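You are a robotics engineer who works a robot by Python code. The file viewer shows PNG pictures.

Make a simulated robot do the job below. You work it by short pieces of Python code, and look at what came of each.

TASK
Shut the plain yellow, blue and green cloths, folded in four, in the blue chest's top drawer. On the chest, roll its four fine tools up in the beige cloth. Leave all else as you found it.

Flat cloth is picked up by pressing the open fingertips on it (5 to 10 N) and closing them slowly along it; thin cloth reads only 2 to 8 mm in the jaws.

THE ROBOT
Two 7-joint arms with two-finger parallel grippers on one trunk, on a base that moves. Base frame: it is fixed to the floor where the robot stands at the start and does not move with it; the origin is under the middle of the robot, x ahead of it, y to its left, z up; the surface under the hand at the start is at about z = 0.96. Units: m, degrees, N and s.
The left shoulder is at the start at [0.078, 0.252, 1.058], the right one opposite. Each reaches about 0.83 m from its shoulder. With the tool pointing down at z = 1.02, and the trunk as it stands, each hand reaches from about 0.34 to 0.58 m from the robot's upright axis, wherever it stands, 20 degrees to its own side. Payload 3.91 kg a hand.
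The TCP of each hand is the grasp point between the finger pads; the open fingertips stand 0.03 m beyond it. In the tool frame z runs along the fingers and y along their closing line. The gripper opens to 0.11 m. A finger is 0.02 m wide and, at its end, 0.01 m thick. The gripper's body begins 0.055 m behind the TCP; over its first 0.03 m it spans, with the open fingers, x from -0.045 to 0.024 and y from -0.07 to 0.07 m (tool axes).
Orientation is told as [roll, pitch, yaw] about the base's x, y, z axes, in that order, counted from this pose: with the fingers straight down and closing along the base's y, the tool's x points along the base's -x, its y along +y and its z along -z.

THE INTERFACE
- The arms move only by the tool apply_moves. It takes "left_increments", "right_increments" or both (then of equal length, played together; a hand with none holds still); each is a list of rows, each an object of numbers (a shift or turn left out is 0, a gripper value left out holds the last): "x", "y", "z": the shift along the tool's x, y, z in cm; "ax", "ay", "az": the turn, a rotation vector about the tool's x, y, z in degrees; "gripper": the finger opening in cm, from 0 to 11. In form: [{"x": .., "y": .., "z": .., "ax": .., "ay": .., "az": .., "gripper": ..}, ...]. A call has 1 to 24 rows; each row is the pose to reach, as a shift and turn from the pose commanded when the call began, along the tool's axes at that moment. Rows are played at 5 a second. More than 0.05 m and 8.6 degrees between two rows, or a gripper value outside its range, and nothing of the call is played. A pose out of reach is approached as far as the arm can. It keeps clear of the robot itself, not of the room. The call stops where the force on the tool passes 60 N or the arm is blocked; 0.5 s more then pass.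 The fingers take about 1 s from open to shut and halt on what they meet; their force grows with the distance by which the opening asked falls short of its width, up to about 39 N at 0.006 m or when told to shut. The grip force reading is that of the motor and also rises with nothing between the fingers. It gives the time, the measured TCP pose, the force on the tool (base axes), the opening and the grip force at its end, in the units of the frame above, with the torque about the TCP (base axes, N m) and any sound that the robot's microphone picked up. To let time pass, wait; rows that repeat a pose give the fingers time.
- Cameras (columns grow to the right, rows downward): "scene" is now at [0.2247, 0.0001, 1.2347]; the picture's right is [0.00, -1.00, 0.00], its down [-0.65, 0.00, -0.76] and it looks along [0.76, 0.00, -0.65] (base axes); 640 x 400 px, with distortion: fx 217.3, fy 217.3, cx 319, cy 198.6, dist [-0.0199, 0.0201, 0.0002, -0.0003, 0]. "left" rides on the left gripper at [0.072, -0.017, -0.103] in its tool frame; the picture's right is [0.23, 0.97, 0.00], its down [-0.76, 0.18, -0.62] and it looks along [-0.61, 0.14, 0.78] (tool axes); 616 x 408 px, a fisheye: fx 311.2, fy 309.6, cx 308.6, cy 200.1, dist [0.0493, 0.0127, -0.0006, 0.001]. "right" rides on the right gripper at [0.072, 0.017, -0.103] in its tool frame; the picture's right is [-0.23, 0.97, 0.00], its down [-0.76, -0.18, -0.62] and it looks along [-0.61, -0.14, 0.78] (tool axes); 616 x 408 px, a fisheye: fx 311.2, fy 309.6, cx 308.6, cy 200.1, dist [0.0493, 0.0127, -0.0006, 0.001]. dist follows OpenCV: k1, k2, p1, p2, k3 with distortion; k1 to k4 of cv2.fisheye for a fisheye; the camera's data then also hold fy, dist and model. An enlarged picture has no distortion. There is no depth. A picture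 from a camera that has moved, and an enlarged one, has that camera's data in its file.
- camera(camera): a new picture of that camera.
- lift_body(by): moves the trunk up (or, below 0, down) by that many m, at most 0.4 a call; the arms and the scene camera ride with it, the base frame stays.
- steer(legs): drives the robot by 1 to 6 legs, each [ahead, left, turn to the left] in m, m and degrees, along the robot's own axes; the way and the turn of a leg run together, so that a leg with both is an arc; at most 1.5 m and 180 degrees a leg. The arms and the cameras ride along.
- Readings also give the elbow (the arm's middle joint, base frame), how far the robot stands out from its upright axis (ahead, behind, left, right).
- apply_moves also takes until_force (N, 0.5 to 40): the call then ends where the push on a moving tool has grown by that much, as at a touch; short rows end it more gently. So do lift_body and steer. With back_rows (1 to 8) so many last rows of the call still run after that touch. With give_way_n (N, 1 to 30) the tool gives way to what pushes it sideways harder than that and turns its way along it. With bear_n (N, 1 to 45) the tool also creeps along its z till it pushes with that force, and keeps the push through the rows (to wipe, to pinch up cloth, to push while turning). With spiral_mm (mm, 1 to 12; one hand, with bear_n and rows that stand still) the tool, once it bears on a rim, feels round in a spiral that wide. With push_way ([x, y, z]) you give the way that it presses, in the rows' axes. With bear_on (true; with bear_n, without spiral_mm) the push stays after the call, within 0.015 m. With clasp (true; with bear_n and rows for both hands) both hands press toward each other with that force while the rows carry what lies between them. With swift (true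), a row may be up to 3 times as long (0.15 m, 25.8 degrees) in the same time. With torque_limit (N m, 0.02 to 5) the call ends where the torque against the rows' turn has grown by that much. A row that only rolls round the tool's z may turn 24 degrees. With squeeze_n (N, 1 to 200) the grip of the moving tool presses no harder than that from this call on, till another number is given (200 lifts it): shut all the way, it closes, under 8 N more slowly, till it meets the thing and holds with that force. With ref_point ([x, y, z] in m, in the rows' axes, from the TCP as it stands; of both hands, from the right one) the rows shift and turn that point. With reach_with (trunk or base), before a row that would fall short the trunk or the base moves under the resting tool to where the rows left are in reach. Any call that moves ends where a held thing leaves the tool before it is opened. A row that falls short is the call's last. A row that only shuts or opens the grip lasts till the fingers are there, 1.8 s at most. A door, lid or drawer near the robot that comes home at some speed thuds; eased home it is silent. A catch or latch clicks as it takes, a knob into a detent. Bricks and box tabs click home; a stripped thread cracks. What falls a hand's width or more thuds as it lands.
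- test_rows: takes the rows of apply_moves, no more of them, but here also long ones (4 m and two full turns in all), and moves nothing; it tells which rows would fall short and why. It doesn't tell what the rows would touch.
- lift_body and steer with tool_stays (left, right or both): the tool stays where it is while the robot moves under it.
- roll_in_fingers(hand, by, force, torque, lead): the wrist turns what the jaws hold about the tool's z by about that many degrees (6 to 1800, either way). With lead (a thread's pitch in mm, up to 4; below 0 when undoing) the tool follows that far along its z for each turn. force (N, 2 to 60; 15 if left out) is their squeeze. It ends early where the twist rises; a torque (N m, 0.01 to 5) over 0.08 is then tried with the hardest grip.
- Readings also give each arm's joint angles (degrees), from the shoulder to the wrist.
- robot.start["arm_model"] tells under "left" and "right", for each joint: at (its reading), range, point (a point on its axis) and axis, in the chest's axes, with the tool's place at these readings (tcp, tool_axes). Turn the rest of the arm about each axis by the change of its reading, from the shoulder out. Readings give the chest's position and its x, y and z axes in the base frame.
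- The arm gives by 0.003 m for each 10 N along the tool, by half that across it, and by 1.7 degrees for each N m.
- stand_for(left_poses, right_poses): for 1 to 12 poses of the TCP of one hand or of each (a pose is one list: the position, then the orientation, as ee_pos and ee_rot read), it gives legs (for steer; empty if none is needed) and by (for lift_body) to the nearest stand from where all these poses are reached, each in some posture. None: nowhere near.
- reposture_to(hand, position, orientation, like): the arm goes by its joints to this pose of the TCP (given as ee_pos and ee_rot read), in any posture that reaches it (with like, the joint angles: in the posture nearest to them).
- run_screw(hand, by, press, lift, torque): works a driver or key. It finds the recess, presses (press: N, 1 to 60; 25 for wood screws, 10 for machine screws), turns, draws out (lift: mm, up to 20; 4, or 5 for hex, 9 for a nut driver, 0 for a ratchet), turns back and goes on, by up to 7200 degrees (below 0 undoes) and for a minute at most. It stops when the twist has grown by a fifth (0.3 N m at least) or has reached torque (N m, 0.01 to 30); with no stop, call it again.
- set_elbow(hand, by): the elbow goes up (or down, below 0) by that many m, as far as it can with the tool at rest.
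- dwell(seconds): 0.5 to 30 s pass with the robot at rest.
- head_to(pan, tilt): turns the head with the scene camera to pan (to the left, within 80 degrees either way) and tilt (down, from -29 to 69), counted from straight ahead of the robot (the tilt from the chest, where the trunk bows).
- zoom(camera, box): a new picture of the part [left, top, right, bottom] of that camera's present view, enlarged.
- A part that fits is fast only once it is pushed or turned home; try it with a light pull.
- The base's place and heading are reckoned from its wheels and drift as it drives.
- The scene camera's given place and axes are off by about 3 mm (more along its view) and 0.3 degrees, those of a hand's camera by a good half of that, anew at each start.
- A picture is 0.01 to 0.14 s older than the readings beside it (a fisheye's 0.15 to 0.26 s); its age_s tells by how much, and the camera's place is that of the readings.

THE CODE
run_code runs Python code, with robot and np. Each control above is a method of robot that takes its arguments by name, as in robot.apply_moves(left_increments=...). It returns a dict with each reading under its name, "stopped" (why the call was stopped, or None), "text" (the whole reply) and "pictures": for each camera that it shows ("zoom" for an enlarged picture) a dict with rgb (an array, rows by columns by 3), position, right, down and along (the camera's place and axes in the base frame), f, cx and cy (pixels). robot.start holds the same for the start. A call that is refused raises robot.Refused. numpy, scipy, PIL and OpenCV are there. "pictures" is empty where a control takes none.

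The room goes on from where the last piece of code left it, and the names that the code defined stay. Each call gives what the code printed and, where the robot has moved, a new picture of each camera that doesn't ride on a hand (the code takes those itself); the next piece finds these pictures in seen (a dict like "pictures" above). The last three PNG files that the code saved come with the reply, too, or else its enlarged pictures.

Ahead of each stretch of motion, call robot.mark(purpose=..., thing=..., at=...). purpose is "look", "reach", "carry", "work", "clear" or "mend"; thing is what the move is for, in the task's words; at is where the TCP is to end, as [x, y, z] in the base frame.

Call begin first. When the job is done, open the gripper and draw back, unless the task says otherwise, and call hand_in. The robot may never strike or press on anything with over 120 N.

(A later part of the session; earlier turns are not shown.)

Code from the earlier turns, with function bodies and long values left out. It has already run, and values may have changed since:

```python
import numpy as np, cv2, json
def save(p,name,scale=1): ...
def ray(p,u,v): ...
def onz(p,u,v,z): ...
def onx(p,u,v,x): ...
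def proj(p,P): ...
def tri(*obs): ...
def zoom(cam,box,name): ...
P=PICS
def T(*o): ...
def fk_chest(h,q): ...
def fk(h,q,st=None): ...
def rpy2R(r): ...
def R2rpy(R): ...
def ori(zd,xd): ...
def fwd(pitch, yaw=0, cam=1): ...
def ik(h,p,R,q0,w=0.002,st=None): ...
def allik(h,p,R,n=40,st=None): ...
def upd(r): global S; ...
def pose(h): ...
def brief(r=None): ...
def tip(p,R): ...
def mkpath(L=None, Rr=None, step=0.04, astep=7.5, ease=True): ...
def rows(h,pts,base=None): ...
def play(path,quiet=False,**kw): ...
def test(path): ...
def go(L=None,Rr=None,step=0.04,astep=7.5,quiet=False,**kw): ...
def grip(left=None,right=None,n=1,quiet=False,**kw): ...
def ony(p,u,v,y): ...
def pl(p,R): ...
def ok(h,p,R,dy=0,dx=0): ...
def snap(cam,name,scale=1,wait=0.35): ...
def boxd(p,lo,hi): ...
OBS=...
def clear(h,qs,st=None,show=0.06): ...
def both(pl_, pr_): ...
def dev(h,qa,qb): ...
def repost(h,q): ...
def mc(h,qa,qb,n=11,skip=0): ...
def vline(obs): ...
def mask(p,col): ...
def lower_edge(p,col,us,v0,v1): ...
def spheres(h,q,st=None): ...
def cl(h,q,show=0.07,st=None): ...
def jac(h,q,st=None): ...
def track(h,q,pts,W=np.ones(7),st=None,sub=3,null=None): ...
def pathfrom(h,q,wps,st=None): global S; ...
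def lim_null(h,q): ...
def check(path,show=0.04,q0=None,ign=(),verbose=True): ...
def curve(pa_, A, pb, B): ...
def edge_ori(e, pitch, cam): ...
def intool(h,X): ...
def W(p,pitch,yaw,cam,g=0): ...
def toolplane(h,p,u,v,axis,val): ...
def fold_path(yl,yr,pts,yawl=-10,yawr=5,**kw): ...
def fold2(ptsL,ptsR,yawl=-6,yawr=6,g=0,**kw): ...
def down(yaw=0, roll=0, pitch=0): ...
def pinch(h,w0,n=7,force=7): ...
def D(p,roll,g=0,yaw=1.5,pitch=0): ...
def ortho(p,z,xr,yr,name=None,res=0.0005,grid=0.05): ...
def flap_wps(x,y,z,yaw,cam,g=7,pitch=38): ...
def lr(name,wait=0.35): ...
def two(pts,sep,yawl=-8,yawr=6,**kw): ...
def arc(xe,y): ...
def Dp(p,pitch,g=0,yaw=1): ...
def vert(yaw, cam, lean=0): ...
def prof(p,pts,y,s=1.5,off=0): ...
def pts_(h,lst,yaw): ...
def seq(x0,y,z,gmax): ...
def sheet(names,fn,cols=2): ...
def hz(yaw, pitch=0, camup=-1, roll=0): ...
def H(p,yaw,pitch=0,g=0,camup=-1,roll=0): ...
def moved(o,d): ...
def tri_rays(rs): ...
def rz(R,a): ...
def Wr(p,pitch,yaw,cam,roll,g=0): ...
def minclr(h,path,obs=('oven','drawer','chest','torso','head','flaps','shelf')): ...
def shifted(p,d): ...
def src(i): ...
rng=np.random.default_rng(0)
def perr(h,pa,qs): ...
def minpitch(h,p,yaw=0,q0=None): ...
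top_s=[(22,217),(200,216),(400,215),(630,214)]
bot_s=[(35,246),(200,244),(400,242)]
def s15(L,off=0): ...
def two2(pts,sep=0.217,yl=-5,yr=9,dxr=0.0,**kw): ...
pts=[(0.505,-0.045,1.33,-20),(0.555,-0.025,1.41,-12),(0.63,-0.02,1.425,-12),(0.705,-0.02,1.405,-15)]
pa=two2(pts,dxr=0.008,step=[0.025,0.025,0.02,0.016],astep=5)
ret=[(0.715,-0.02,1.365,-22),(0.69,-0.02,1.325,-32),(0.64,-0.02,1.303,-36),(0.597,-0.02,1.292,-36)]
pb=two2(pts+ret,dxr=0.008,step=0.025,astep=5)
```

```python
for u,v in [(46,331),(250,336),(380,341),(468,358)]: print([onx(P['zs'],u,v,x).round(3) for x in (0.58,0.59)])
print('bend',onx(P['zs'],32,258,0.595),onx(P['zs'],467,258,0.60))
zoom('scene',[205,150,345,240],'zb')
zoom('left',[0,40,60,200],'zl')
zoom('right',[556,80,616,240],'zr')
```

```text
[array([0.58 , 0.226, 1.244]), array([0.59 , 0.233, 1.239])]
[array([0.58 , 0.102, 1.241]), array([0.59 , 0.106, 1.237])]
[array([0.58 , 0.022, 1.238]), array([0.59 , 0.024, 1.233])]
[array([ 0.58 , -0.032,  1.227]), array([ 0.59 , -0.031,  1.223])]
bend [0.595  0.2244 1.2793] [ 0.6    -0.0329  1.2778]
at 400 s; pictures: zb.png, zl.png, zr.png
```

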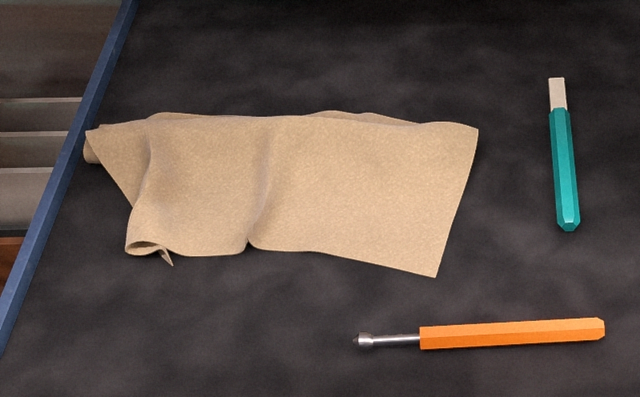

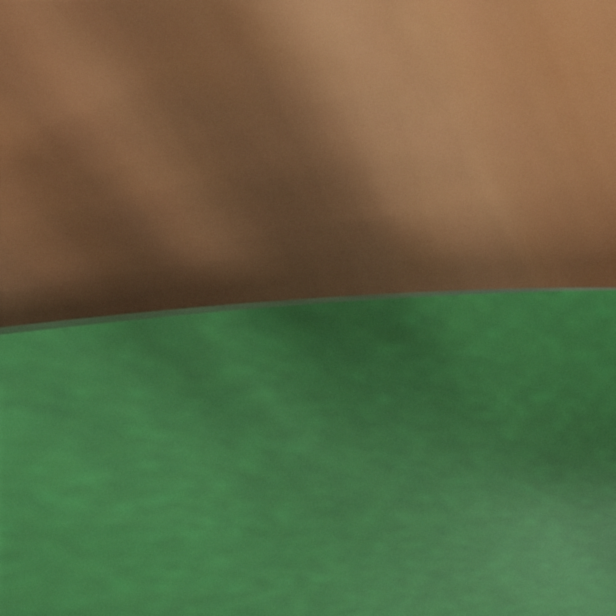

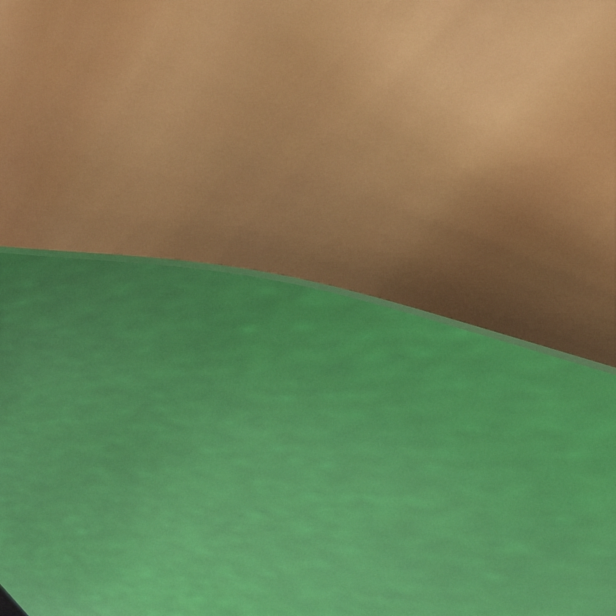

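```python
robot.mark(purpose='work',thing='the green cloth',at=W([0.597,0.197,1.292],-36,-5,1)[0].tolist())
pa=mkpath([W([0.727,0.199,1.412],-15,-5,1),W([0.733,0.199,1.385],-20,-5,1),W([0.715,0.199,1.355],-27,-5,1)],
          [W([0.748,-0.02,1.418],-14,9,-1),W([0.750,-0.02,1.39],-19,9,-1),W([0.729,-0.02,1.357],-26,9,-1)],step=0.014,astep=5)
w,Q=check(pa,show=0.05);r=test(pa)
if w>0.018 and 'every row' in r['text']:
    play(pa)
    lr('g8',wait=0.5);zoom('scene',[170,0,350,110],'zs')
```

```text
left 8 rows; end q [117.  38. -86.  73.  65. -55. -53.] elbow [0.27  0.364 1.35 ] err 0.0 min|j6| 48.0 max j4 78.0 {}
right 8 rows; end q [107. -11. -56.  37.  32. -64. -53.] elbow [ 0.321 -0.234  1.326] err 0.0 min|j6| 52.0 max j4 46.0 {'wall': (0.039, 'fing', 4)}
8 rows: every row is in reach
t 402.1 stopped: None base [0.0012, -0.0698, -0.0] chest [-0.0139, -0.0708, 1.2604] out [0.73, 0.28, 0.5, 0.32]
  L [0.6889 0.2014 1.3682] tip [0.7155 0.1991 1.3545] z [ 0.89 -0.08 -0.46] x [ 0.09  1.   -0.  ] w 0.0019 gf 38.6 F [0.6, -2.3, 1.0]
     q [115.8, 38.1, -84.7, 72.2, 65.1, -55.9, -53.7] elb [0.2711, 0.363, 1.347]
  R [ 0.7023 -0.0249  1.3696] tip [ 0.7289 -0.0208  1.3564] z [ 0.89  0.14 -0.44] x [ 0.15 -0.99  0.  ] w 0.0019 gf 38.9 F [0.9, -1.4, -2.5]
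     q [106.6, -11.2, -54.8, 37.8, 30.2, -64.2, -53.1] elb [0.321, -0.2339, 1.324]
  ! left joints allow a turn about the tool's z of: [120.0, -290.0]
  ! right joints allow a turn about the tool's z of: [160.0, -130.0]
  ! stops so far: 1
at 402 s; pictures: scene, lrg8.png, zs.png
```

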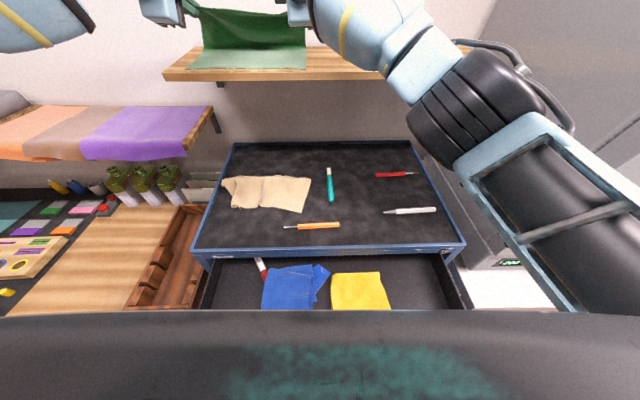

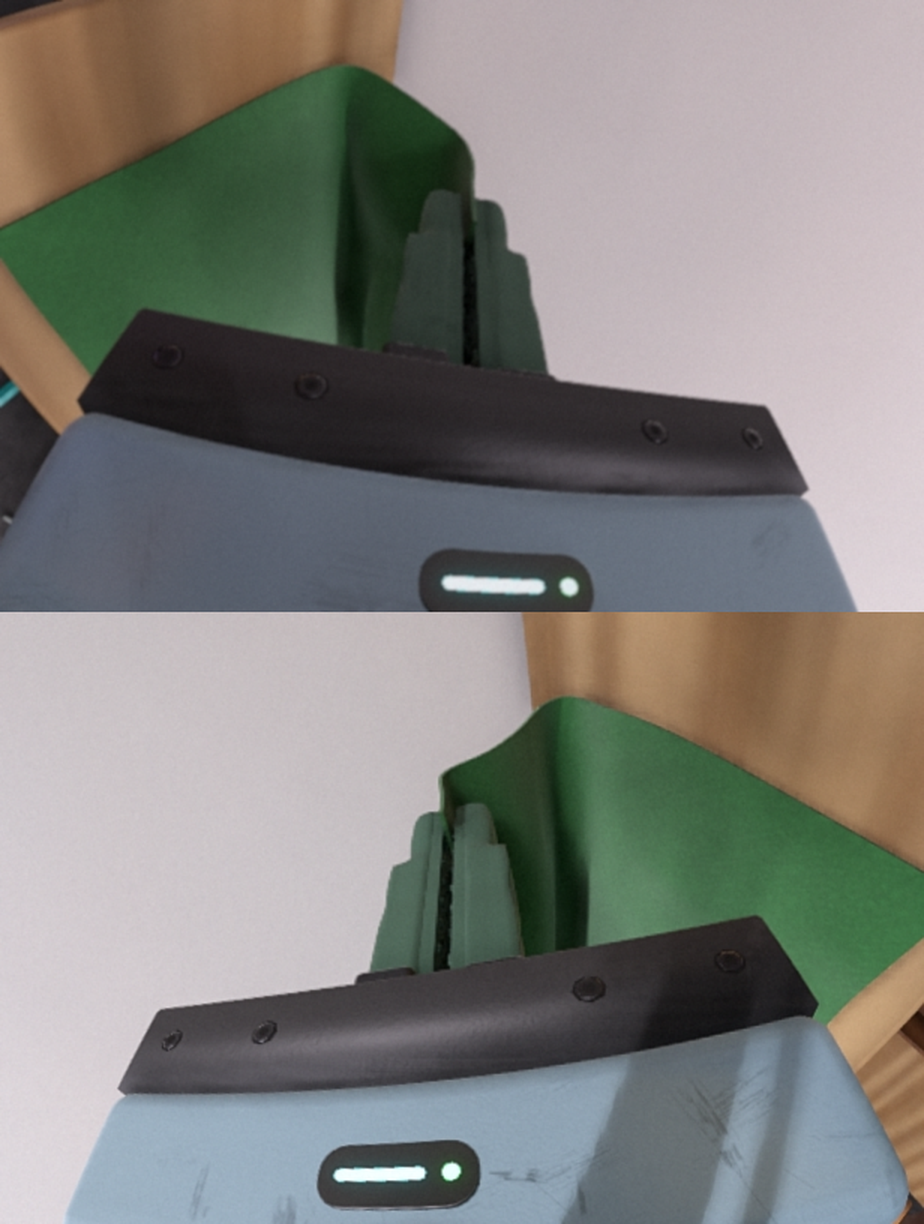

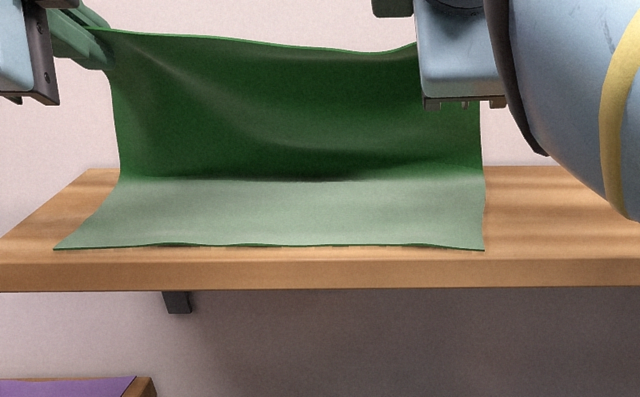

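```python
zs_=1.279
print('L corner',T(('zs',54,249,1),('lg8',-12,237,1.5)))
print('L edge',[onz(P['lg8'],u/1.5,v/1.5,zs_).round(3) for u,v in [(0,228),(170,145),(320,68),(0,260),(85,373)]])
print('R edge',[onz(P['rg8'],u/1.5,(v-612)/1.5,zs_).round(3) for u,v in [(923,872),(750,780),(590,700),(923,935),(828,1020)]])
print('scene',onz(P['zs'],54,249,zs_).round(3),onz(P['zs'],484,250,zs_).round(3))
print('shelf front L',onz(P['lg8'],0,345/1.5,zs_).round(3),'R',onz(P['rg8'],923/1.5,(975-612)/1.5,zs_).round(3))
print('edge in jaws',toolplane('left',P['lg8'],470/1.5,238/1.5,0,0.012),toolplane('right',P['rg8'],452/1.5,(838-612)/1.5,0,0.02))
```

```text
L corner (array([0.6069, 0.2178, 1.2794]), [0.002, 0.002])
L edge [array([0.609, 0.22 , 1.279]), array([0.662, 0.22 , 1.279]), array([0.728, 0.228, 1.279]), array([0.606, 0.212, 1.279]), array([0.611, 0.162, 1.279])]
R edge [array([ 0.622, -0.042,  1.279]), array([ 0.679, -0.037,  1.279]), array([ 0.757, -0.038,  1.279]), array([ 0.613, -0.027,  1.279]), array([0.62 , 0.025, 1.279])]
scene [0.612 0.219 1.279] [ 0.611 -0.043  1.279]
shelf front L [0.595 0.19  1.279] R [ 0.607 -0.016  1.279]
edge in jaws [ 0.012  -0.0016 -0.0008] [ 0.02    0.0026 -0.0072]
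at 402 s; pictures: none, as the robot has not moved
```

```python
pa=mkpath([W([0.695,0.201,1.322],-33,-4,1),W([0.658,0.201,1.302],-36,-3,1)],
          [W([0.702,-0.019,1.323],-32,8,-1),W([0.660,-0.019,1.303],-36,6,-1)],step=0.014,astep=5)
w,Q=check(pa,show=0.05);r=test(pa)
if w>0.018 and 'every row' in r['text']:
    play(pa)
    lr('g9',wait=0.5);zoom('scene',[170,10,330,100],'zs')
```

```text
left 8 rows; end q [116.  45. -87.  87.  66. -65. -46.] elbow [0.25  0.394 1.338] err 0.0 min|j6| 57.0 max j4 87.0 {'shelf': (0.029, 'body', 4), 'flaps': (0.029, 'body', 4)}
right 8 rows; end q [100.  -6. -56.  61.  31. -85. -43.] elbow [ 0.334 -0.265  1.286] err 0.0 min|j6| 66.0 max j4 61.0 {'shelf': (0.027, 'body', 4), 'flaps': (0.027, 'body', 4)}
8 rows: every row is in reach
t 404.4 stopped: None base [0.0012, -0.0698, -0.0] chest [-0.0132, -0.071, 1.2598] out [0.66, 0.28, 0.53, 0.31]
  L [0.6339 0.2018 1.3192] tip [0.6582 0.2007 1.3017] z [ 0.81 -0.04 -0.58] x [0.05 1.   0.  ] w 0.0019 gf 39.1 F [0.4, -2.2, 1.0]
     q [116.5, 44.7, -87.5, 87.2, 66.1, -65.2, -45.1] elb [0.2498, 0.3939, 1.3398]
  R [ 0.6353 -0.0219  1.3207] tip [ 0.6593 -0.0192  1.3029] z [ 0.8   0.09 -0.59] x [ 0.11 -0.99 -0.  ] w 0.0019 gf 39.0 F [1.2, -1.4, -1.8]
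     q [100.9, -5.1, -57.6, 60.9, 33.2, -84.5, -42.7] elb [0.3341, -0.2681, 1.29]
  ! left joints allow a turn about the tool's z of: [130.0, -290.0]
  ! right joints allow a turn about the tool's z of: [140.0, -140.0]
  ! stops so far: 1
at 404 s; pictures: scene, lrg9.png, zs.png
```

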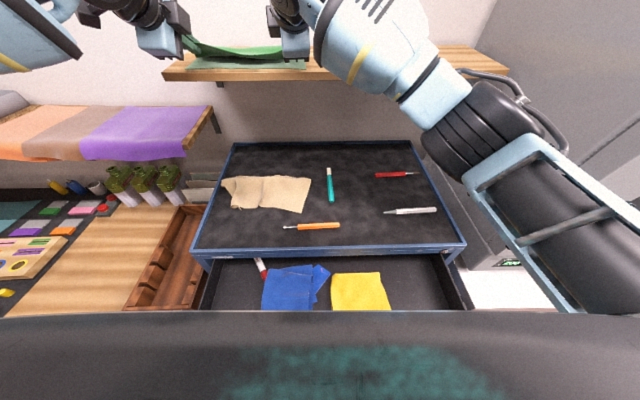

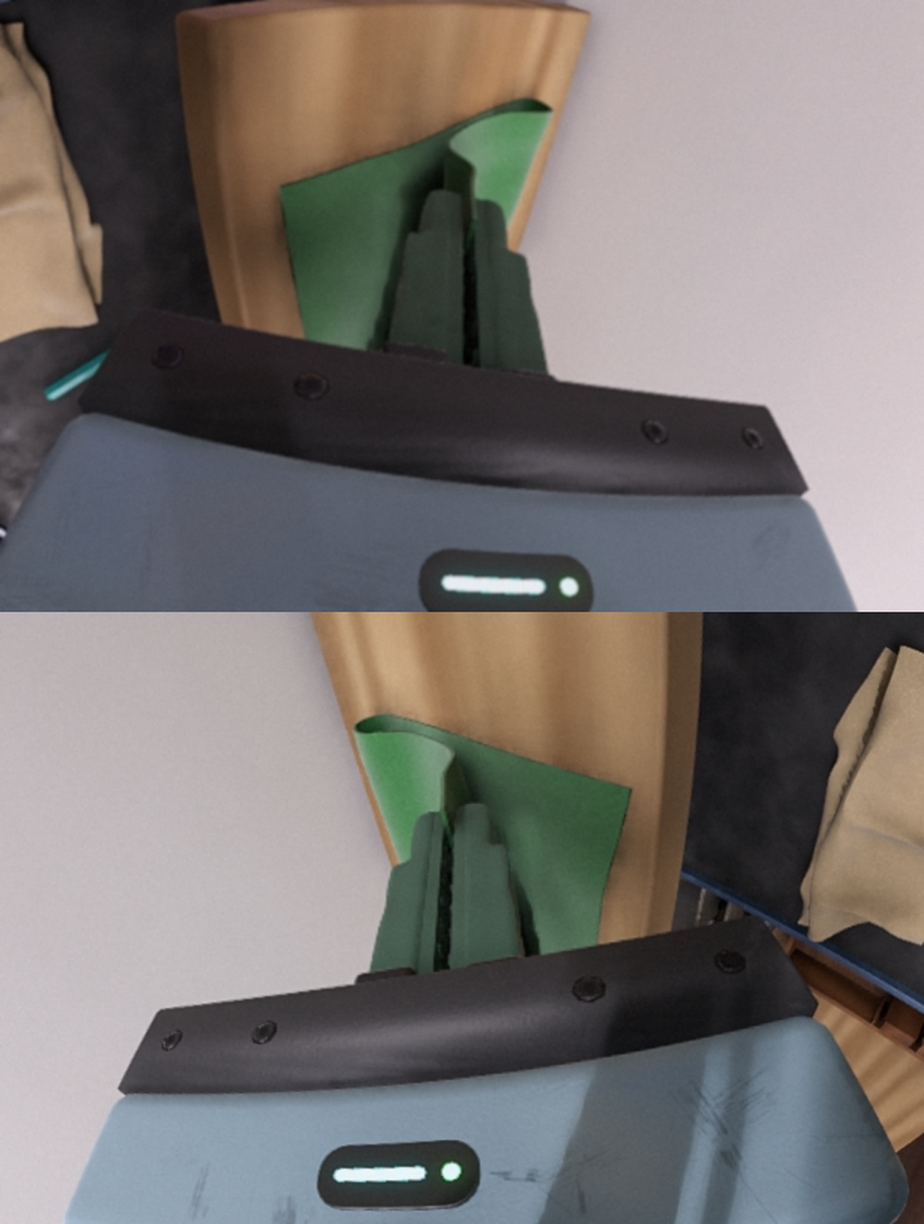

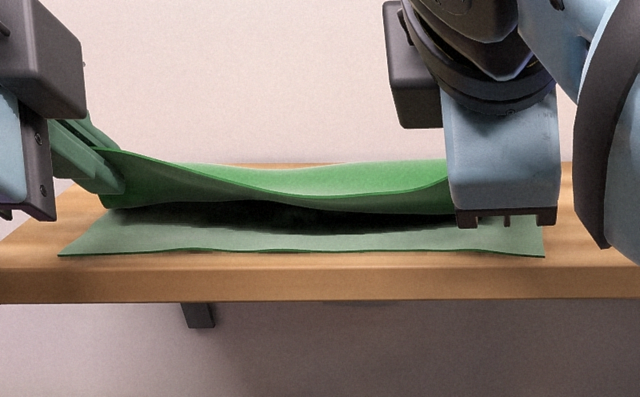

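```python
print('L corner',onz(P['lg9'],281/1.5,186/1.5,zs_).round(4),'R corner',onz(P['rg9'],632/1.5,(789-612)/1.5,zs_).round(4))
print('L crease',ony(P['lg9'],548/1.5,106/1.5,0.222).round(3),'R crease',ony(P['rg9'],357/1.5,(727-612)/1.5,-0.04).round(3))
zoom('left',[260,55,380,175],'zl');zoom('right',[230,60,350,180],'zr')
```

```text
L corner [0.604  0.2212 1.279 ] R corner [ 0.6112 -0.0434  1.279 ]
L crease [0.749 0.222 1.28 ] R crease [ 0.738 -0.04   1.296]
at 404 s; pictures: zl.png, zr.png
```

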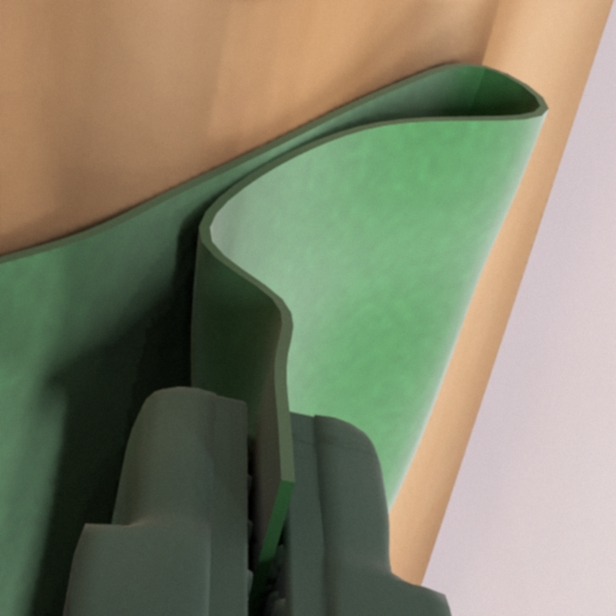

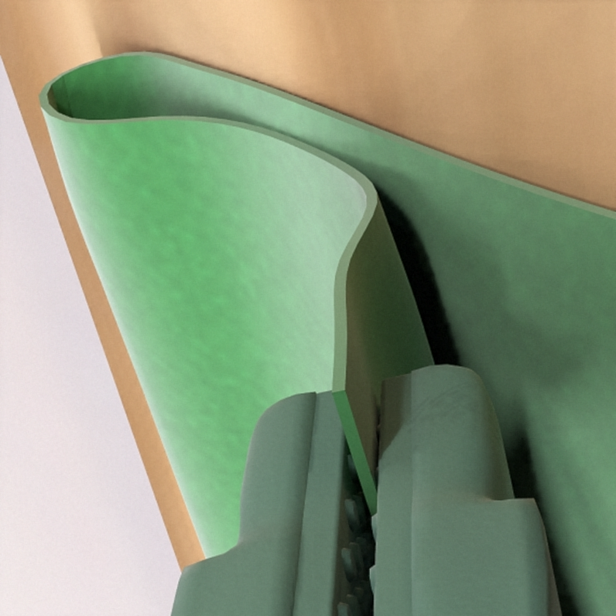

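```python
print(toolplane('left',P['zl'],265,560,0,0.011),[toolplane('left',P['zl'],288,483,0,x) for x in (0.015,0.02,0.025)])
print(toolplane('right',P['zr'],375,510,0,0.011),[toolplane('right',P['zr'],338,391,0,x) for x in (0.02,0.025,0.03)])
print('finger tips',toolplane('left',P['zl'],246,402,0,0.01),toolplane('right',P['zr'],383,380,0,0.01))
```

```text
[ 0.011  -0.0016 -0.0016] [array([ 0.015 , -0.0005,  0.0048]), array([ 0.02  , -0.002 , -0.0046]), array([ 0.025 , -0.0034, -0.0141])]
[0.011  0.0007 0.004 ] [array([ 0.02  , -0.0004,  0.0091]), array([ 0.025 ,  0.0013, -0.0016]), array([ 0.03  ,  0.003 , -0.0123])]
finger tips [ 0.01   -0.0031  0.0291] [0.01   0.0009 0.0309]
at 404 s; pictures: none, as the robot has not moved
```

```python
pa=mkpath([W([0.634,0.203,1.297],-34,-2,1)],[W([0.636,-0.020,1.298],-34,5,-1)],step=0.008,astep=5)
w,Q=check(pa,show=0.05)
play(pa)
lr('g10',wait=0.4);zoom('scene',[170,10,330,100],'zs')
```

```text
left 5 rows; end q [116.  49. -88.  96.  63. -66. -40.] elbow [0.235 0.412 1.335] err 0.0 min|j6| 65.0 max j4 96.0 {'shelf': (0.039, 'body', 0), 'flaps': (0.039, 'body', 0)}
right 5 rows; end q [ 99.  -3. -59.  71.  30. -89. -37.] elbow [ 0.338 -0.282  1.276] err 0.0 min|j6| 85.0 max j4 71.0 {'shelf': (0.039, 'body', 0), 'flaps': (0.039, 'body', 0)}
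t 406.0 stopped: None base [0.0012, -0.0698, -0.0] chest [-0.0132, -0.0709, 1.2598] out [0.64, 0.28, 0.55, 0.32]
  L [0.6088 0.204  1.3142] tip [0.6336 0.2031 1.2974] z [ 0.83 -0.03 -0.56] x [0.04 1.   0.  ] w 0.0019 gf 38.4 F [0.7, -2.5, 1.1]
     q [116.2, 48.9, -87.2, 95.5, 62.8, -66.1, -40.2] elb [0.235, 0.4121, 1.334]
  R [ 0.6118 -0.0217  1.3157] tip [ 0.6365 -0.0196  1.2988] z [ 0.82  0.07 -0.56] x [ 0.08 -1.   -0.  ] w 0.0019 gf 39.0 F [0.9, -1.6, -1.6]
     q [98.8, -3.0, -58.9, 70.2, 30.3, -88.9, -37.3] elb [0.337, -0.2799, 1.277]
  ! left joints allow a turn about the tool's z of: [140.0, -290.0]
  ! right joints allow a turn about the tool's z of: [130.0, -150.0]
  ! stops so far: 1
at 406 s; pictures: scene, lrg10.png, zs.png
```

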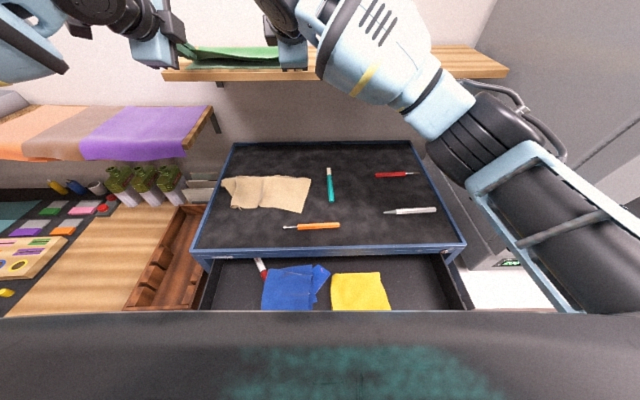

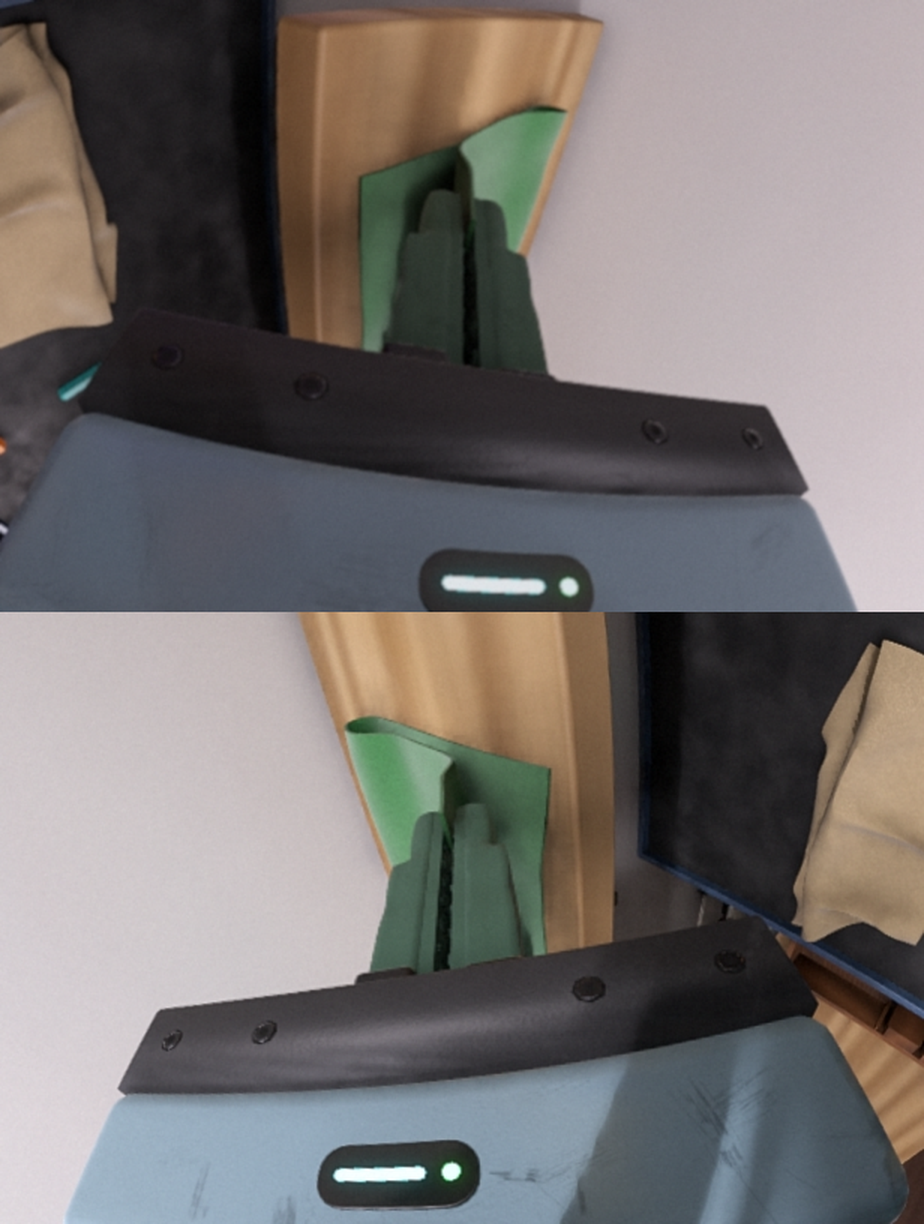

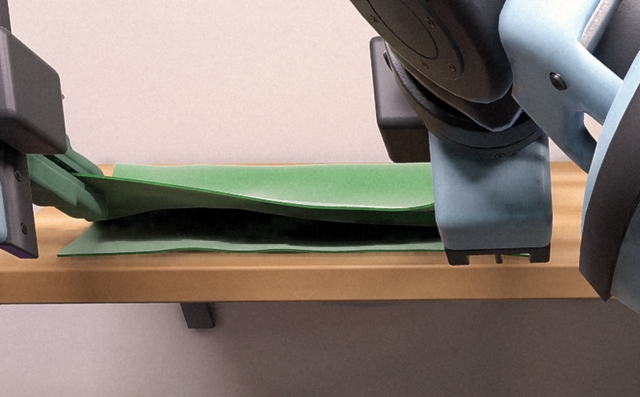

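```python
print('L corner',onz(P['lg10'],361/1.5,177/1.5,zs_).round(4),'R corner',onz(P['rg10'],550/1.5,(769-612)/1.5,zs_).round(4))
print('L crease',ony(P['lg10'],565/1.5,110/1.5,0.222).round(3),'R crease',ony(P['rg10'],346/1.5,(727-612)/1.5,-0.042).round(3))
for h,b in (('left',-0.0016),('right',0.004)):
    p,R=pose(h);print(h,p+R@[0,0,b])
zoom('left',[260,55,380,175],'zl');zoom('right',[220,60,340,180],'zr')
```

```text
L corner [0.6021 0.2213 1.279 ] R corner [ 0.6131 -0.0423  1.279 ]
L crease [0.742 0.222 1.281] R crease [ 0.721 -0.042  1.298]
left [0.6075 0.2041 1.3151]
right [ 0.6151 -0.0214  1.3135]
at 406 s; pictures: zl.png, zr.png
```

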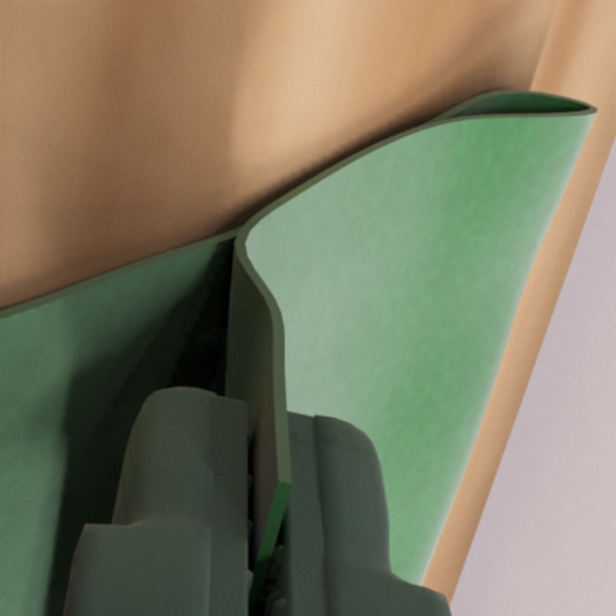

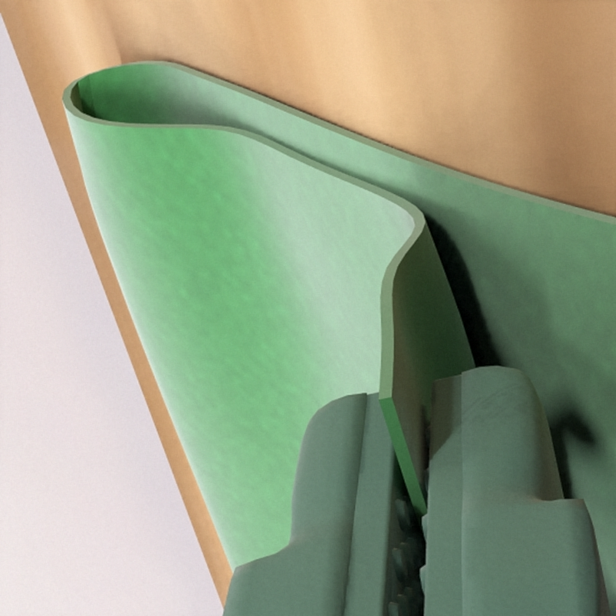

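```python
def DY(p,yaw,pitch=22,roll=0,g=0):
    R=down(yaw,roll,pitch);return (tip(p,R),R,g)
pl_=mkpath(L=[W([0.597,0.204,1.312],-34,-2,1,1.8),(tip([0.60,0.16,1.335],rz(fwd(-50,-5,1),-30)),rz(fwd(-50,-5,1),-30),3),DY([0.665,0.104,1.315],0,23,0,3.7)],step=[0.018,0.03,0.03],astep=7)
w,Q=check(pl_,show=0.05);print(pl_['left'][6][1].round(2),pl_['left'][-1][1].round(2))
pl2=mkpath(L=[W([0.597,0.204,1.312],-34,-2,1,1.8),(tip([0.60,0.16,1.335],rz(fwd(-50,-5,1),30)),rz(fwd(-50,-5,1),30),3),DY([0.665,0.104,1.315],0,23,0,3.7)],step=[0.018,0.03,0.03],astep=7)
w,Q2=check(pl2,show=0.05)
fut=[DY([0.675,0.104,1.281],0),DY([0.665,0.104,1.33],0),DY([0.64,0.104,1.38],0),DY([0.61,0.104,1.41],0),DY([0.53,0.08,1.405],-8),DY([0.49,-0.02,1.30],-35),DY([0.44,-0.19,1.17],-68),DY([0.39,-0.315,1.11],-89),DY([0.30,-0.32,1.02],-89),DY([0.24,-0.32,0.93],-89),DY([0.208,-0.32,0.872],-89,22,10)]
ptsL=pathfrom('left',Q2['left'],fut)
qs=track('left',Q2['left'],ptsL,sub=2,null=lim_null)
for q,pt in list(zip(qs,ptsL))[::2]: print(q.round(),(pt[0]+0.03*pt[1][:,2]).round(3),round(np.linalg.norm(fk('left',q)[0]-pt[0]),4))
check({'left':ptsL},q0={'left':Q2['left']},ign=('flaps',),show=0.05)
```

```text
left 18 rows; end q [121.   7. -83.  30.  84. -93.  23.] elbow [0.313 0.194 1.389] err 0.0 min|j6| 67.0 max j4 102.0 {}
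  hands (0.015, 'body', 'body', 14)
[[-0.26  0.7   0.66]
 [ 0.92  0.39 -0.05]
 [-0.29  0.6  -0.75]] [[-0.92 -0.    0.39]
 [-0.    1.    0.  ]
 [-0.39 -0.   -0.92]]
left 27 rows; end q [121.   7. -85.  30.  86. -93.  23.] elbow [0.312 0.195 1.391] err 0.0 min|j6| 67.0 max j4 102.0 {}
  hands (0.006, 'body', 'body', 21)
[119.   8. -86.  31.  86. -91.  23.] [0.673 0.104 1.286] 0.0
[123.  12. -85.  40.  87. -96.  28.] [0.66  0.104 1.345] 0.0232
[ 131.    5.  -84.   25.   88. -103.   20.] [0.612 0.104 1.41 ] 0.0
[ 131.   21.  -79.   64.   95. -106.   38.] [0.533 0.082 1.406] 0.0
[ 126.   24.  -77.   78.   98. -101.   36.] [0.507 0.036 1.363] 0.0
[119.  22. -77.  87.  97. -93.  32.] [ 0.488 -0.025  1.296] 0.0
[114.  18. -78.  90.  96. -87.  27.] [ 0.471 -0.085  1.244] 0.0
[109.  10. -79.  88.  94. -82.  19.] [ 0.453 -0.149  1.196] 0.0
[105.   1. -81.  82.  92. -78.  10.] [ 0.432 -0.218  1.157] 0.0
[103. -13. -82.  69.  93. -76.  -2.] [ 0.405 -0.3    1.127] 0.0
[ 99. -14. -86.  74.  90. -72.  -1.] [ 0.364 -0.318  1.083] 0.0
[ 95. -14. -92.  85.  83. -67.  11.] [ 0.303 -0.32   1.023] 0.0
[  89.  -16. -100.   90.   74.  -62.   20.] [ 0.257 -0.32   0.959] 0.0
[  80.  -16. -105.   87.   73.  -57.   19.] [ 0.216 -0.32   0.888] 0.0
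left 28 rows; end q [  77.  -16. -106.   85.   74.  -55.   17.] elbow [0.295 0.06  1.14 ] err 0.0232 min|j6| 55.0 max j4 90.0 {'chest': (0.042, 'body', 26), 'drawer': (-0.003, 'body', 27), 'torso': (0.042, 'body', 27)}
  hands (-0.097, 'wrist', 'fore', 16)
at 406 s; pictures: none, as the robot has not moved
```

```python
best=[]
for k in range(40):
    t=[rng.uniform(0.55,0.70),rng.uniform(-0.38,-0.22),rng.uniform(1.40,1.62)];pt=rng.uniform(-25,25);yaw=rng.uniform(-10,20)
    pr_=mkpath(Rr=[W([0.602,-0.022,1.313],-34,5,-1,1.8),W([0.60,-0.10,1.36],-25,5,-1,3),W(t,pt,yaw,-1,4)],step=[0.018,0.035,0.04])
    c,qs=minclr('right',pr_,obs=('oven','head','shelf','wall'))
    if perr('right',pr_,qs)>0.003: continue
    sb=spheres('right',qs[-1]);hh=min(np.linalg.norm(c1-c2)-r1-r2 for q in track('left',Q2['left'],ptsL,sub=1)[8::2] for n1,c1,r1 in spheres('left',q) for n2,c2,r2 in sb)
    best.append((round(min(c,hh),3),round(float(c),3),round(float(hh),3),len(qs),np.round(t,3).tolist(),round(pt),round(yaw),qs[-1].round().tolist()))
best.sort(key=lambda b:-b[0])
for b in best[:8]: print(b)
```

```text
(np.float64(0.033), 0.033, 0.056, 11, [0.648, -0.254, 1.465], -22, -3, [107.0, 21.0, -49.0, 79.0, 34.0, -90.0, -50.0])
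(np.float64(0.031), 0.031, 0.033, 12, [0.632, -0.24, 1.545], 5, -9, [108.0, 22.0, -55.0, 88.0, 11.0, -80.0, -38.0])
(np.float64(0.025), 0.025, 0.085, 12, [0.639, -0.274, 1.5], -20, -1, [110.0, 23.0, -47.0, 79.0, 36.0, -88.0, -54.0])
(np.float64(0.024), 0.024, 0.117, 13, [0.569, -0.244, 1.58], -18, 16, [116.0, 23.0, -38.0, 79.0, 52.0, -91.0, -65.0])
(np.float64(0.024), 0.024, 0.106, 12, [0.663, -0.285, 1.519], -25, 14, [114.0, 21.0, -41.0, 61.0, 51.0, -82.0, -76.0])
(np.float64(0.021), 0.021, 0.13, 15, [0.677, -0.338, 1.607], -19, 13, [129.0, 15.0, -39.0, 30.0, 53.0, -73.0, -93.0])
(np.float64(0.014), 0.014, 0.108, 13, [0.628, -0.282, 1.593], 0, 1, [111.0, 25.0, -45.0, 82.0, 29.0, -74.0, -54.0])
(np.float64(0.014), 0.014, 0.093, 11, [0.653, -0.257, 1.488], -19, 15, [106.0, 25.0, -42.0, 77.0, 48.0, -78.0, -67.0])
at 406 s; pictures: none, as the robot has not moved
```

```python
pr_=mkpath(Rr=[W([0.602,-0.022,1.313],-34,5,-1,1.8),W([0.60,-0.10,1.36],-25,3,-1,3),W([0.645,-0.245,1.49],-20,-3,-1,4)],step=[0.014,0.03,0.03])
pl_=mkpath(L=[W([0.597,0.204,1.312],-34,-2,1,1.8),(tip([0.60,0.16,1.34],rz(fwd(-50,-5,1),-30)),rz(fwd(-50,-5,1),-30),3),DY([0.662,0.104,1.32],0,23,0,3.7)],step=[0.014,0.03,0.03],astep=7)
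pa=both(pl_,pr_);w,Q=check(pa,show=0.05);r=test(pa)
if w>0.02 and 'every row' in r['text']:
    robot.mark(purpose='clear',thing='the green cloth',at=W([0.597,0.204,1.312],-34,-2,1)[0].tolist())
    grip(left=1.5,right=1.5,quiet=True)
    robot.mark(purpose='reach',thing="the green cloth's middle",at=DY([0.675,0.104,1.281],0)[0].tolist())
    pa=both(pl_,pr_)
    for h in pa: pa[h]=[(p,R,max(g,1.5)) for p,R,g in pa[h]]
    play(pa)
    snap('left','l1',2,wait=0.4);zoom('scene',[170,20,330,100],'zs')
```

```text
left 18 rows; end q [121.   8. -83.  31.  84. -94.  23.] elbow [0.312 0.196 1.392] err 0.0 min|j6| 67.0 max j4 103.0 {}
right 18 rows; end q [110.  19. -49.  77.  33. -89. -50.] elbow [ 0.317 -0.411  1.343] err 0.0 min|j6| 89.0 max j4 93.0 {'oven': (0.042, 'upper', 15)}
18 rows: every row is in reach
t 410.9 stopped: None base [0.0012, -0.0698, -0.0] chest [-0.0132, -0.0711, 1.2597] out [0.67, 0.28, 0.34, 0.42]
  L [0.6506 0.1044 1.3483] tip [0.6623 0.1043 1.3207] z [ 0.39 -0.   -0.92] x [-0.92 -0.   -0.39] w 0.036 gf 0.1 F [-0.1, -1.0, 0.6]
     q [121.0, 7.6, -81.9, 30.5, 83.1, -94.0, 22.8] elb [0.3121, 0.1961, 1.391]
  R [ 0.616  -0.2434  1.5012] tip [ 0.6442 -0.2447  1.491 ] z [ 0.94 -0.04 -0.34] x [-0.05 -1.    0.  ] w 0.0397 gf 0.0 F [1.1, -1.5, -2.4]
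     q [110.1, 19.3, -49.0, 77.2, 33.7, -89.1, -50.7] elb [0.3171, -0.4109, 1.3429]
  ! left joints allow a turn about the tool's z of: [190.0, -150.0]
  ! right joints allow a turn about the tool's z of: [240.0, -140.0]
  ! stops so far: 1
at 411 s; pictures: scene, l1.png, zs.png
```

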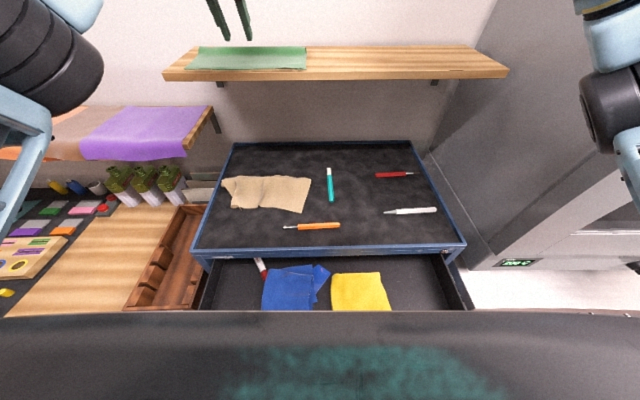

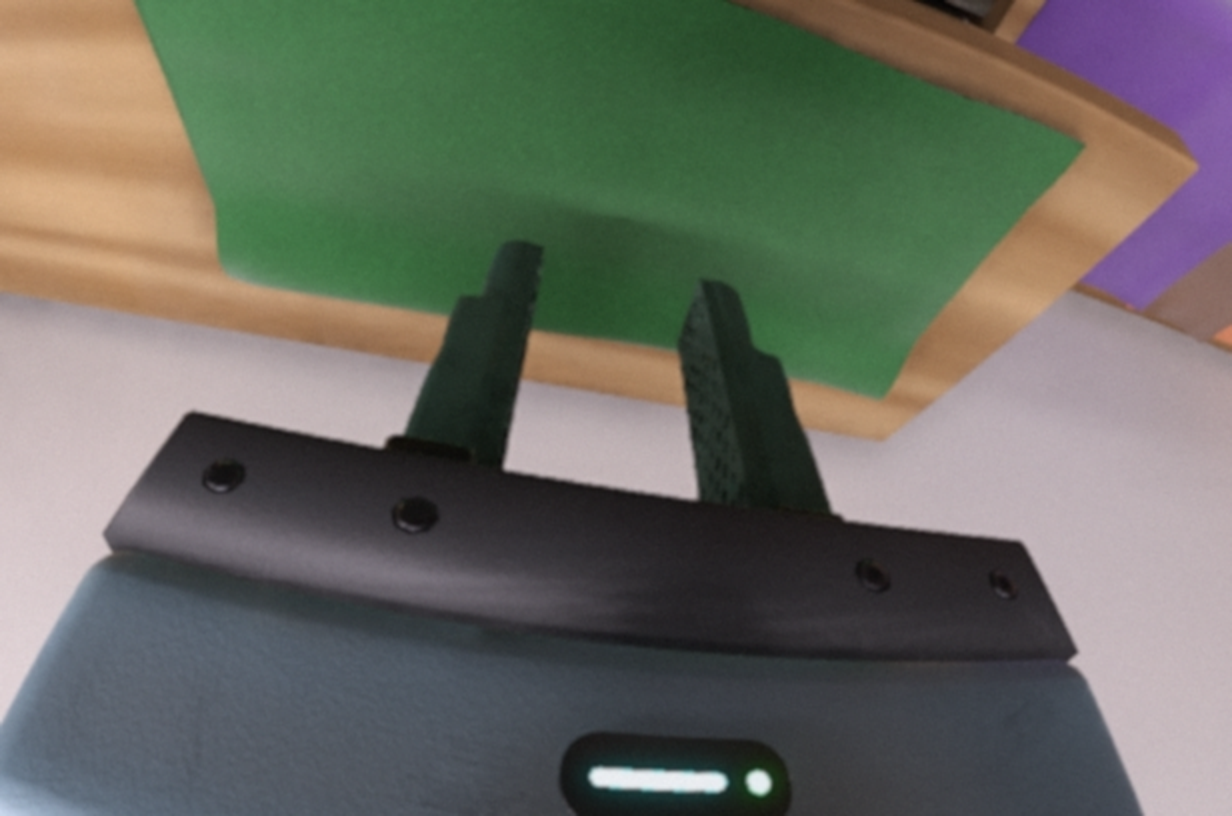

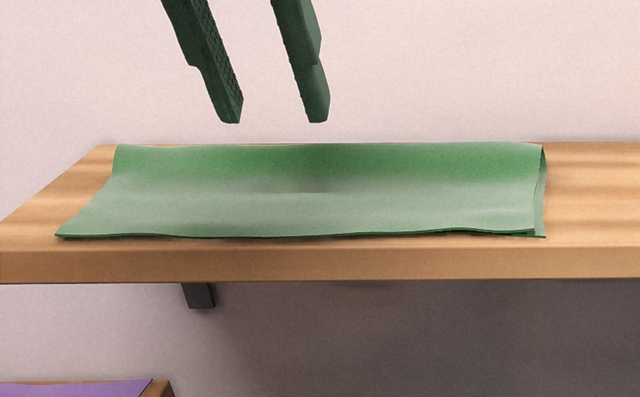

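```python
for u,v,z in [(1084,146,1.282),(1000,235,1.283),(940,315,1.286),(885,397,1.297),(137,3,1.283),(180,115,1.284),(214,200,1.29),(225,270,1.299),(600,338,1.30),(740,5,1.282),(900,72,1.282)]:
    print((u,v),onz(P['l1'],u/2,v/2,z).round(4))
print(T(('l1',885,397,2),('zs',117,145,1)),T(('l1',222,266,2),('zs',542,145,1)),T(('l1',1084,146,2),('zs',56,234,1)))
```

```text
(1084, 146) [0.5986 0.213  1.282 ]
(1000, 235) [0.636 0.212 1.283]
(940, 315) [0.6737 0.2154 1.286 ]
(885, 397) [0.7129 0.2164 1.297 ]
(137, 3) [ 0.6195 -0.0334  1.283 ]
(180, 115) [ 0.656  -0.0307  1.284 ]
(214, 200) [ 0.6849 -0.0245  1.29  ]
(225, 270) [ 0.7096 -0.024   1.299 ]
(600, 338) [0.7088 0.1066 1.3   ]
(740, 5) [0.5989 0.114  1.282 ]
(900, 72) [0.6015 0.1548 1.282 ]
(array([0.714 , 0.2176, 1.2962]), [0.0006, 0.0006]) (array([ 0.7216, -0.0356,  1.292 ]), [0.0032, 0.0032]) (array([0.5978, 0.2116, 1.2838]), [0.0004, 0.0004])
at 411 s; pictures: none, as the robot has not moved
```

```python
pa=mkpath(L=[DY([0.663,0.0985,1.298],0,21,0,3.7),DY([0.663,0.0985,1.274],0,21,0,3.7)],step=0.008);r=test(pa)
assert 'every row' in r['text']
play(pa,until_force=3)
robot.mark(purpose='work',thing='the green cloth',at=pose('left')[0].tolist())
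pinch('left',3.7,5,8)
snap('left','l1',2,wait=0.4);zoom('scene',[170,20,330,100],'zs')
```

```text
7 rows: every row is in reach
ENDED EARLY stopped in row 7 (left hand): the force on the tool changed by as much as was asked; the commanded pose now lies on the row's line, as far along as the tool got 0.008021384000099855
t 413.4 stopped: stopped in row 7 (left hand): the force on the tool changed by as much as was asked; the commanded pose now lies on the row's line, as far along as the tool got base [0.0012, -0.0698, -0.0] chest [-0.0132, -0.071, 1.2596] out [0.67, 0.28, 0.35, 0.42]
  L [0.6516 0.0983 1.31  ] tip [0.6623 0.0983 1.282 ] z [ 0.36 -0.   -0.93] x [-0.93 -0.   -0.36] w 0.036 gf 0.1 F [0.2, -0.7, 1.1]
     q [117.2, 9.5, -81.3, 35.9, 82.3, -93.6, 26.2] elb [0.3201, 0.2069, 1.37]
  R [ 0.6163 -0.2437  1.5007] tip [ 0.6445 -0.245   1.4905] z [ 0.94 -0.04 -0.34] x [-0.05 -1.    0.  ] w 0.0397 gf 0.2 F [1.2, -1.3, -1.7]
     q [110.1, 19.3, -49.0, 77.3, 33.7, -89.1, -50.6] elb [0.317, -0.412, 1.3431]
  ! left joints allow a turn about the tool's z of: [190.0, -140.0]
  ! stops so far: 1
  ! stopped in row 7 (left hand): the force on the tool changed by as much as was asked; the commanded pose now lies on the row's line, as far along as the tool got
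t 416.0 stopped: None base [0.0012, -0.0698, -0.0] chest [-0.0138, -0.0713, 1.2597] out [0.67, 0.28, 0.35, 0.42]
  L [0.6526 0.0976 1.3092] tip [0.6634 0.0976 1.2812] z [ 0.36  0.   -0.93] x [-0.93 -0.   -0.36] w 0.0019 gf 38.7 F [0.0, -2.4, 7.9]
     q [117.0, 9.4, -81.2, 35.9, 81.8, -93.2, 26.2] elb [0.3201, 0.2061, 1.3698]
  R [ 0.6158 -0.2441  1.5008] tip [ 0.644  -0.2454  1.4906] z [ 0.94 -0.04 -0.34] x [-0.05 -1.    0.  ] w 0.0397 gf 0.0 F [1.3, -1.7, -1.8]
     q [110.0, 19.3, -49.0, 77.3, 33.7, -89.1, -50.6] elb [0.317, -0.412, 1.3431]
  ! left joints allow a turn about the tool's z of: [190.0, -140.0]
  ! stops so far: 1
at 416 s; pictures: scene, l1.png, zs.png
```

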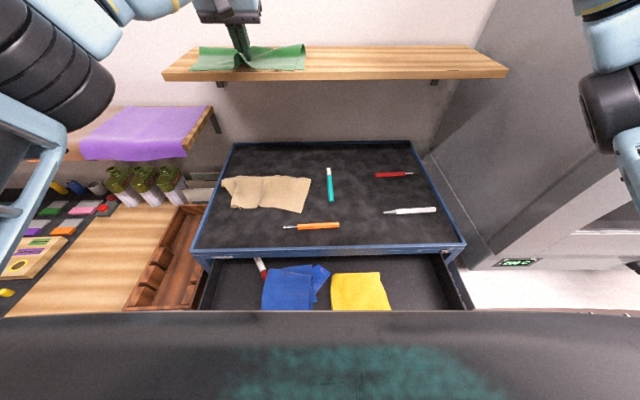

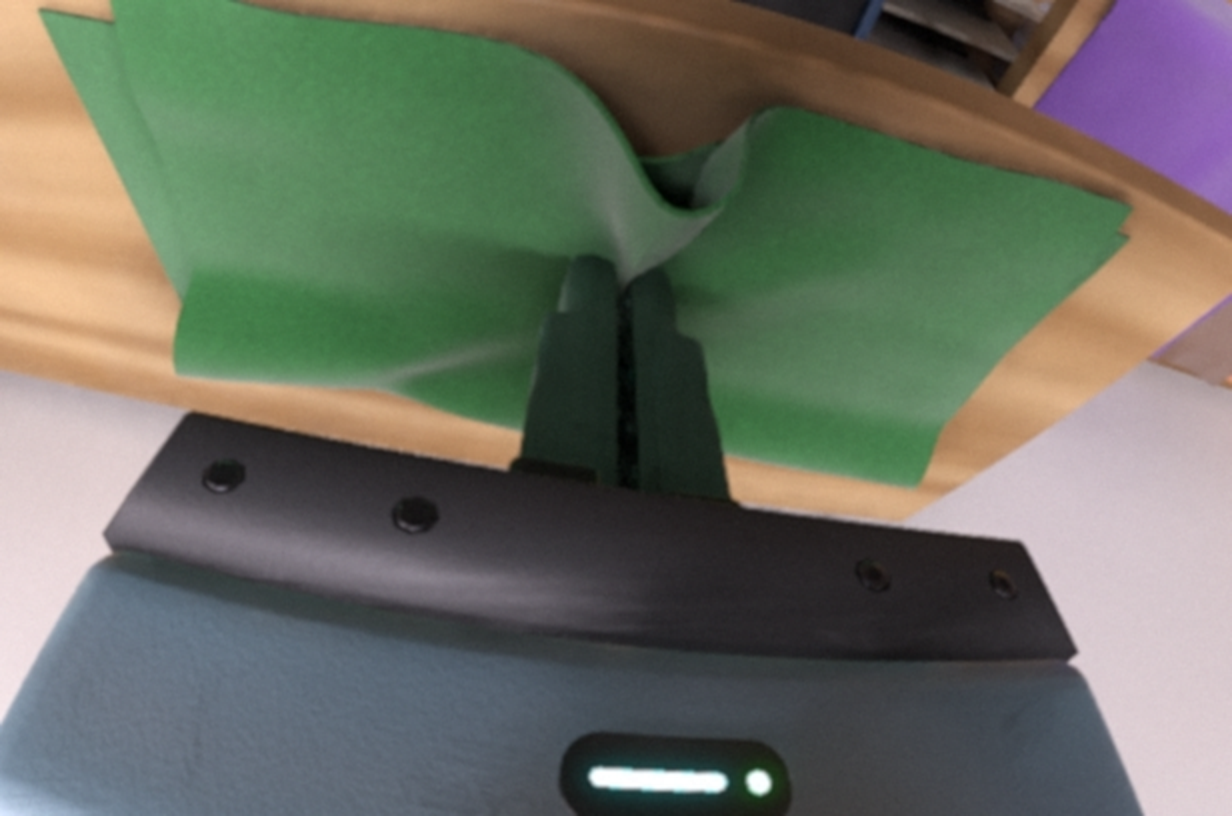

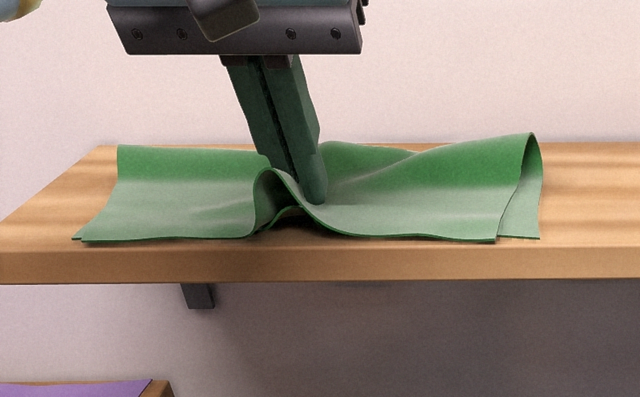

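```python
zoom('scene',[225,48,262,74],'zs2');zoom('left',[270,40,390,160],'zl')
```

```text
at 416 s; pictures: zs2.png, zl.png
```

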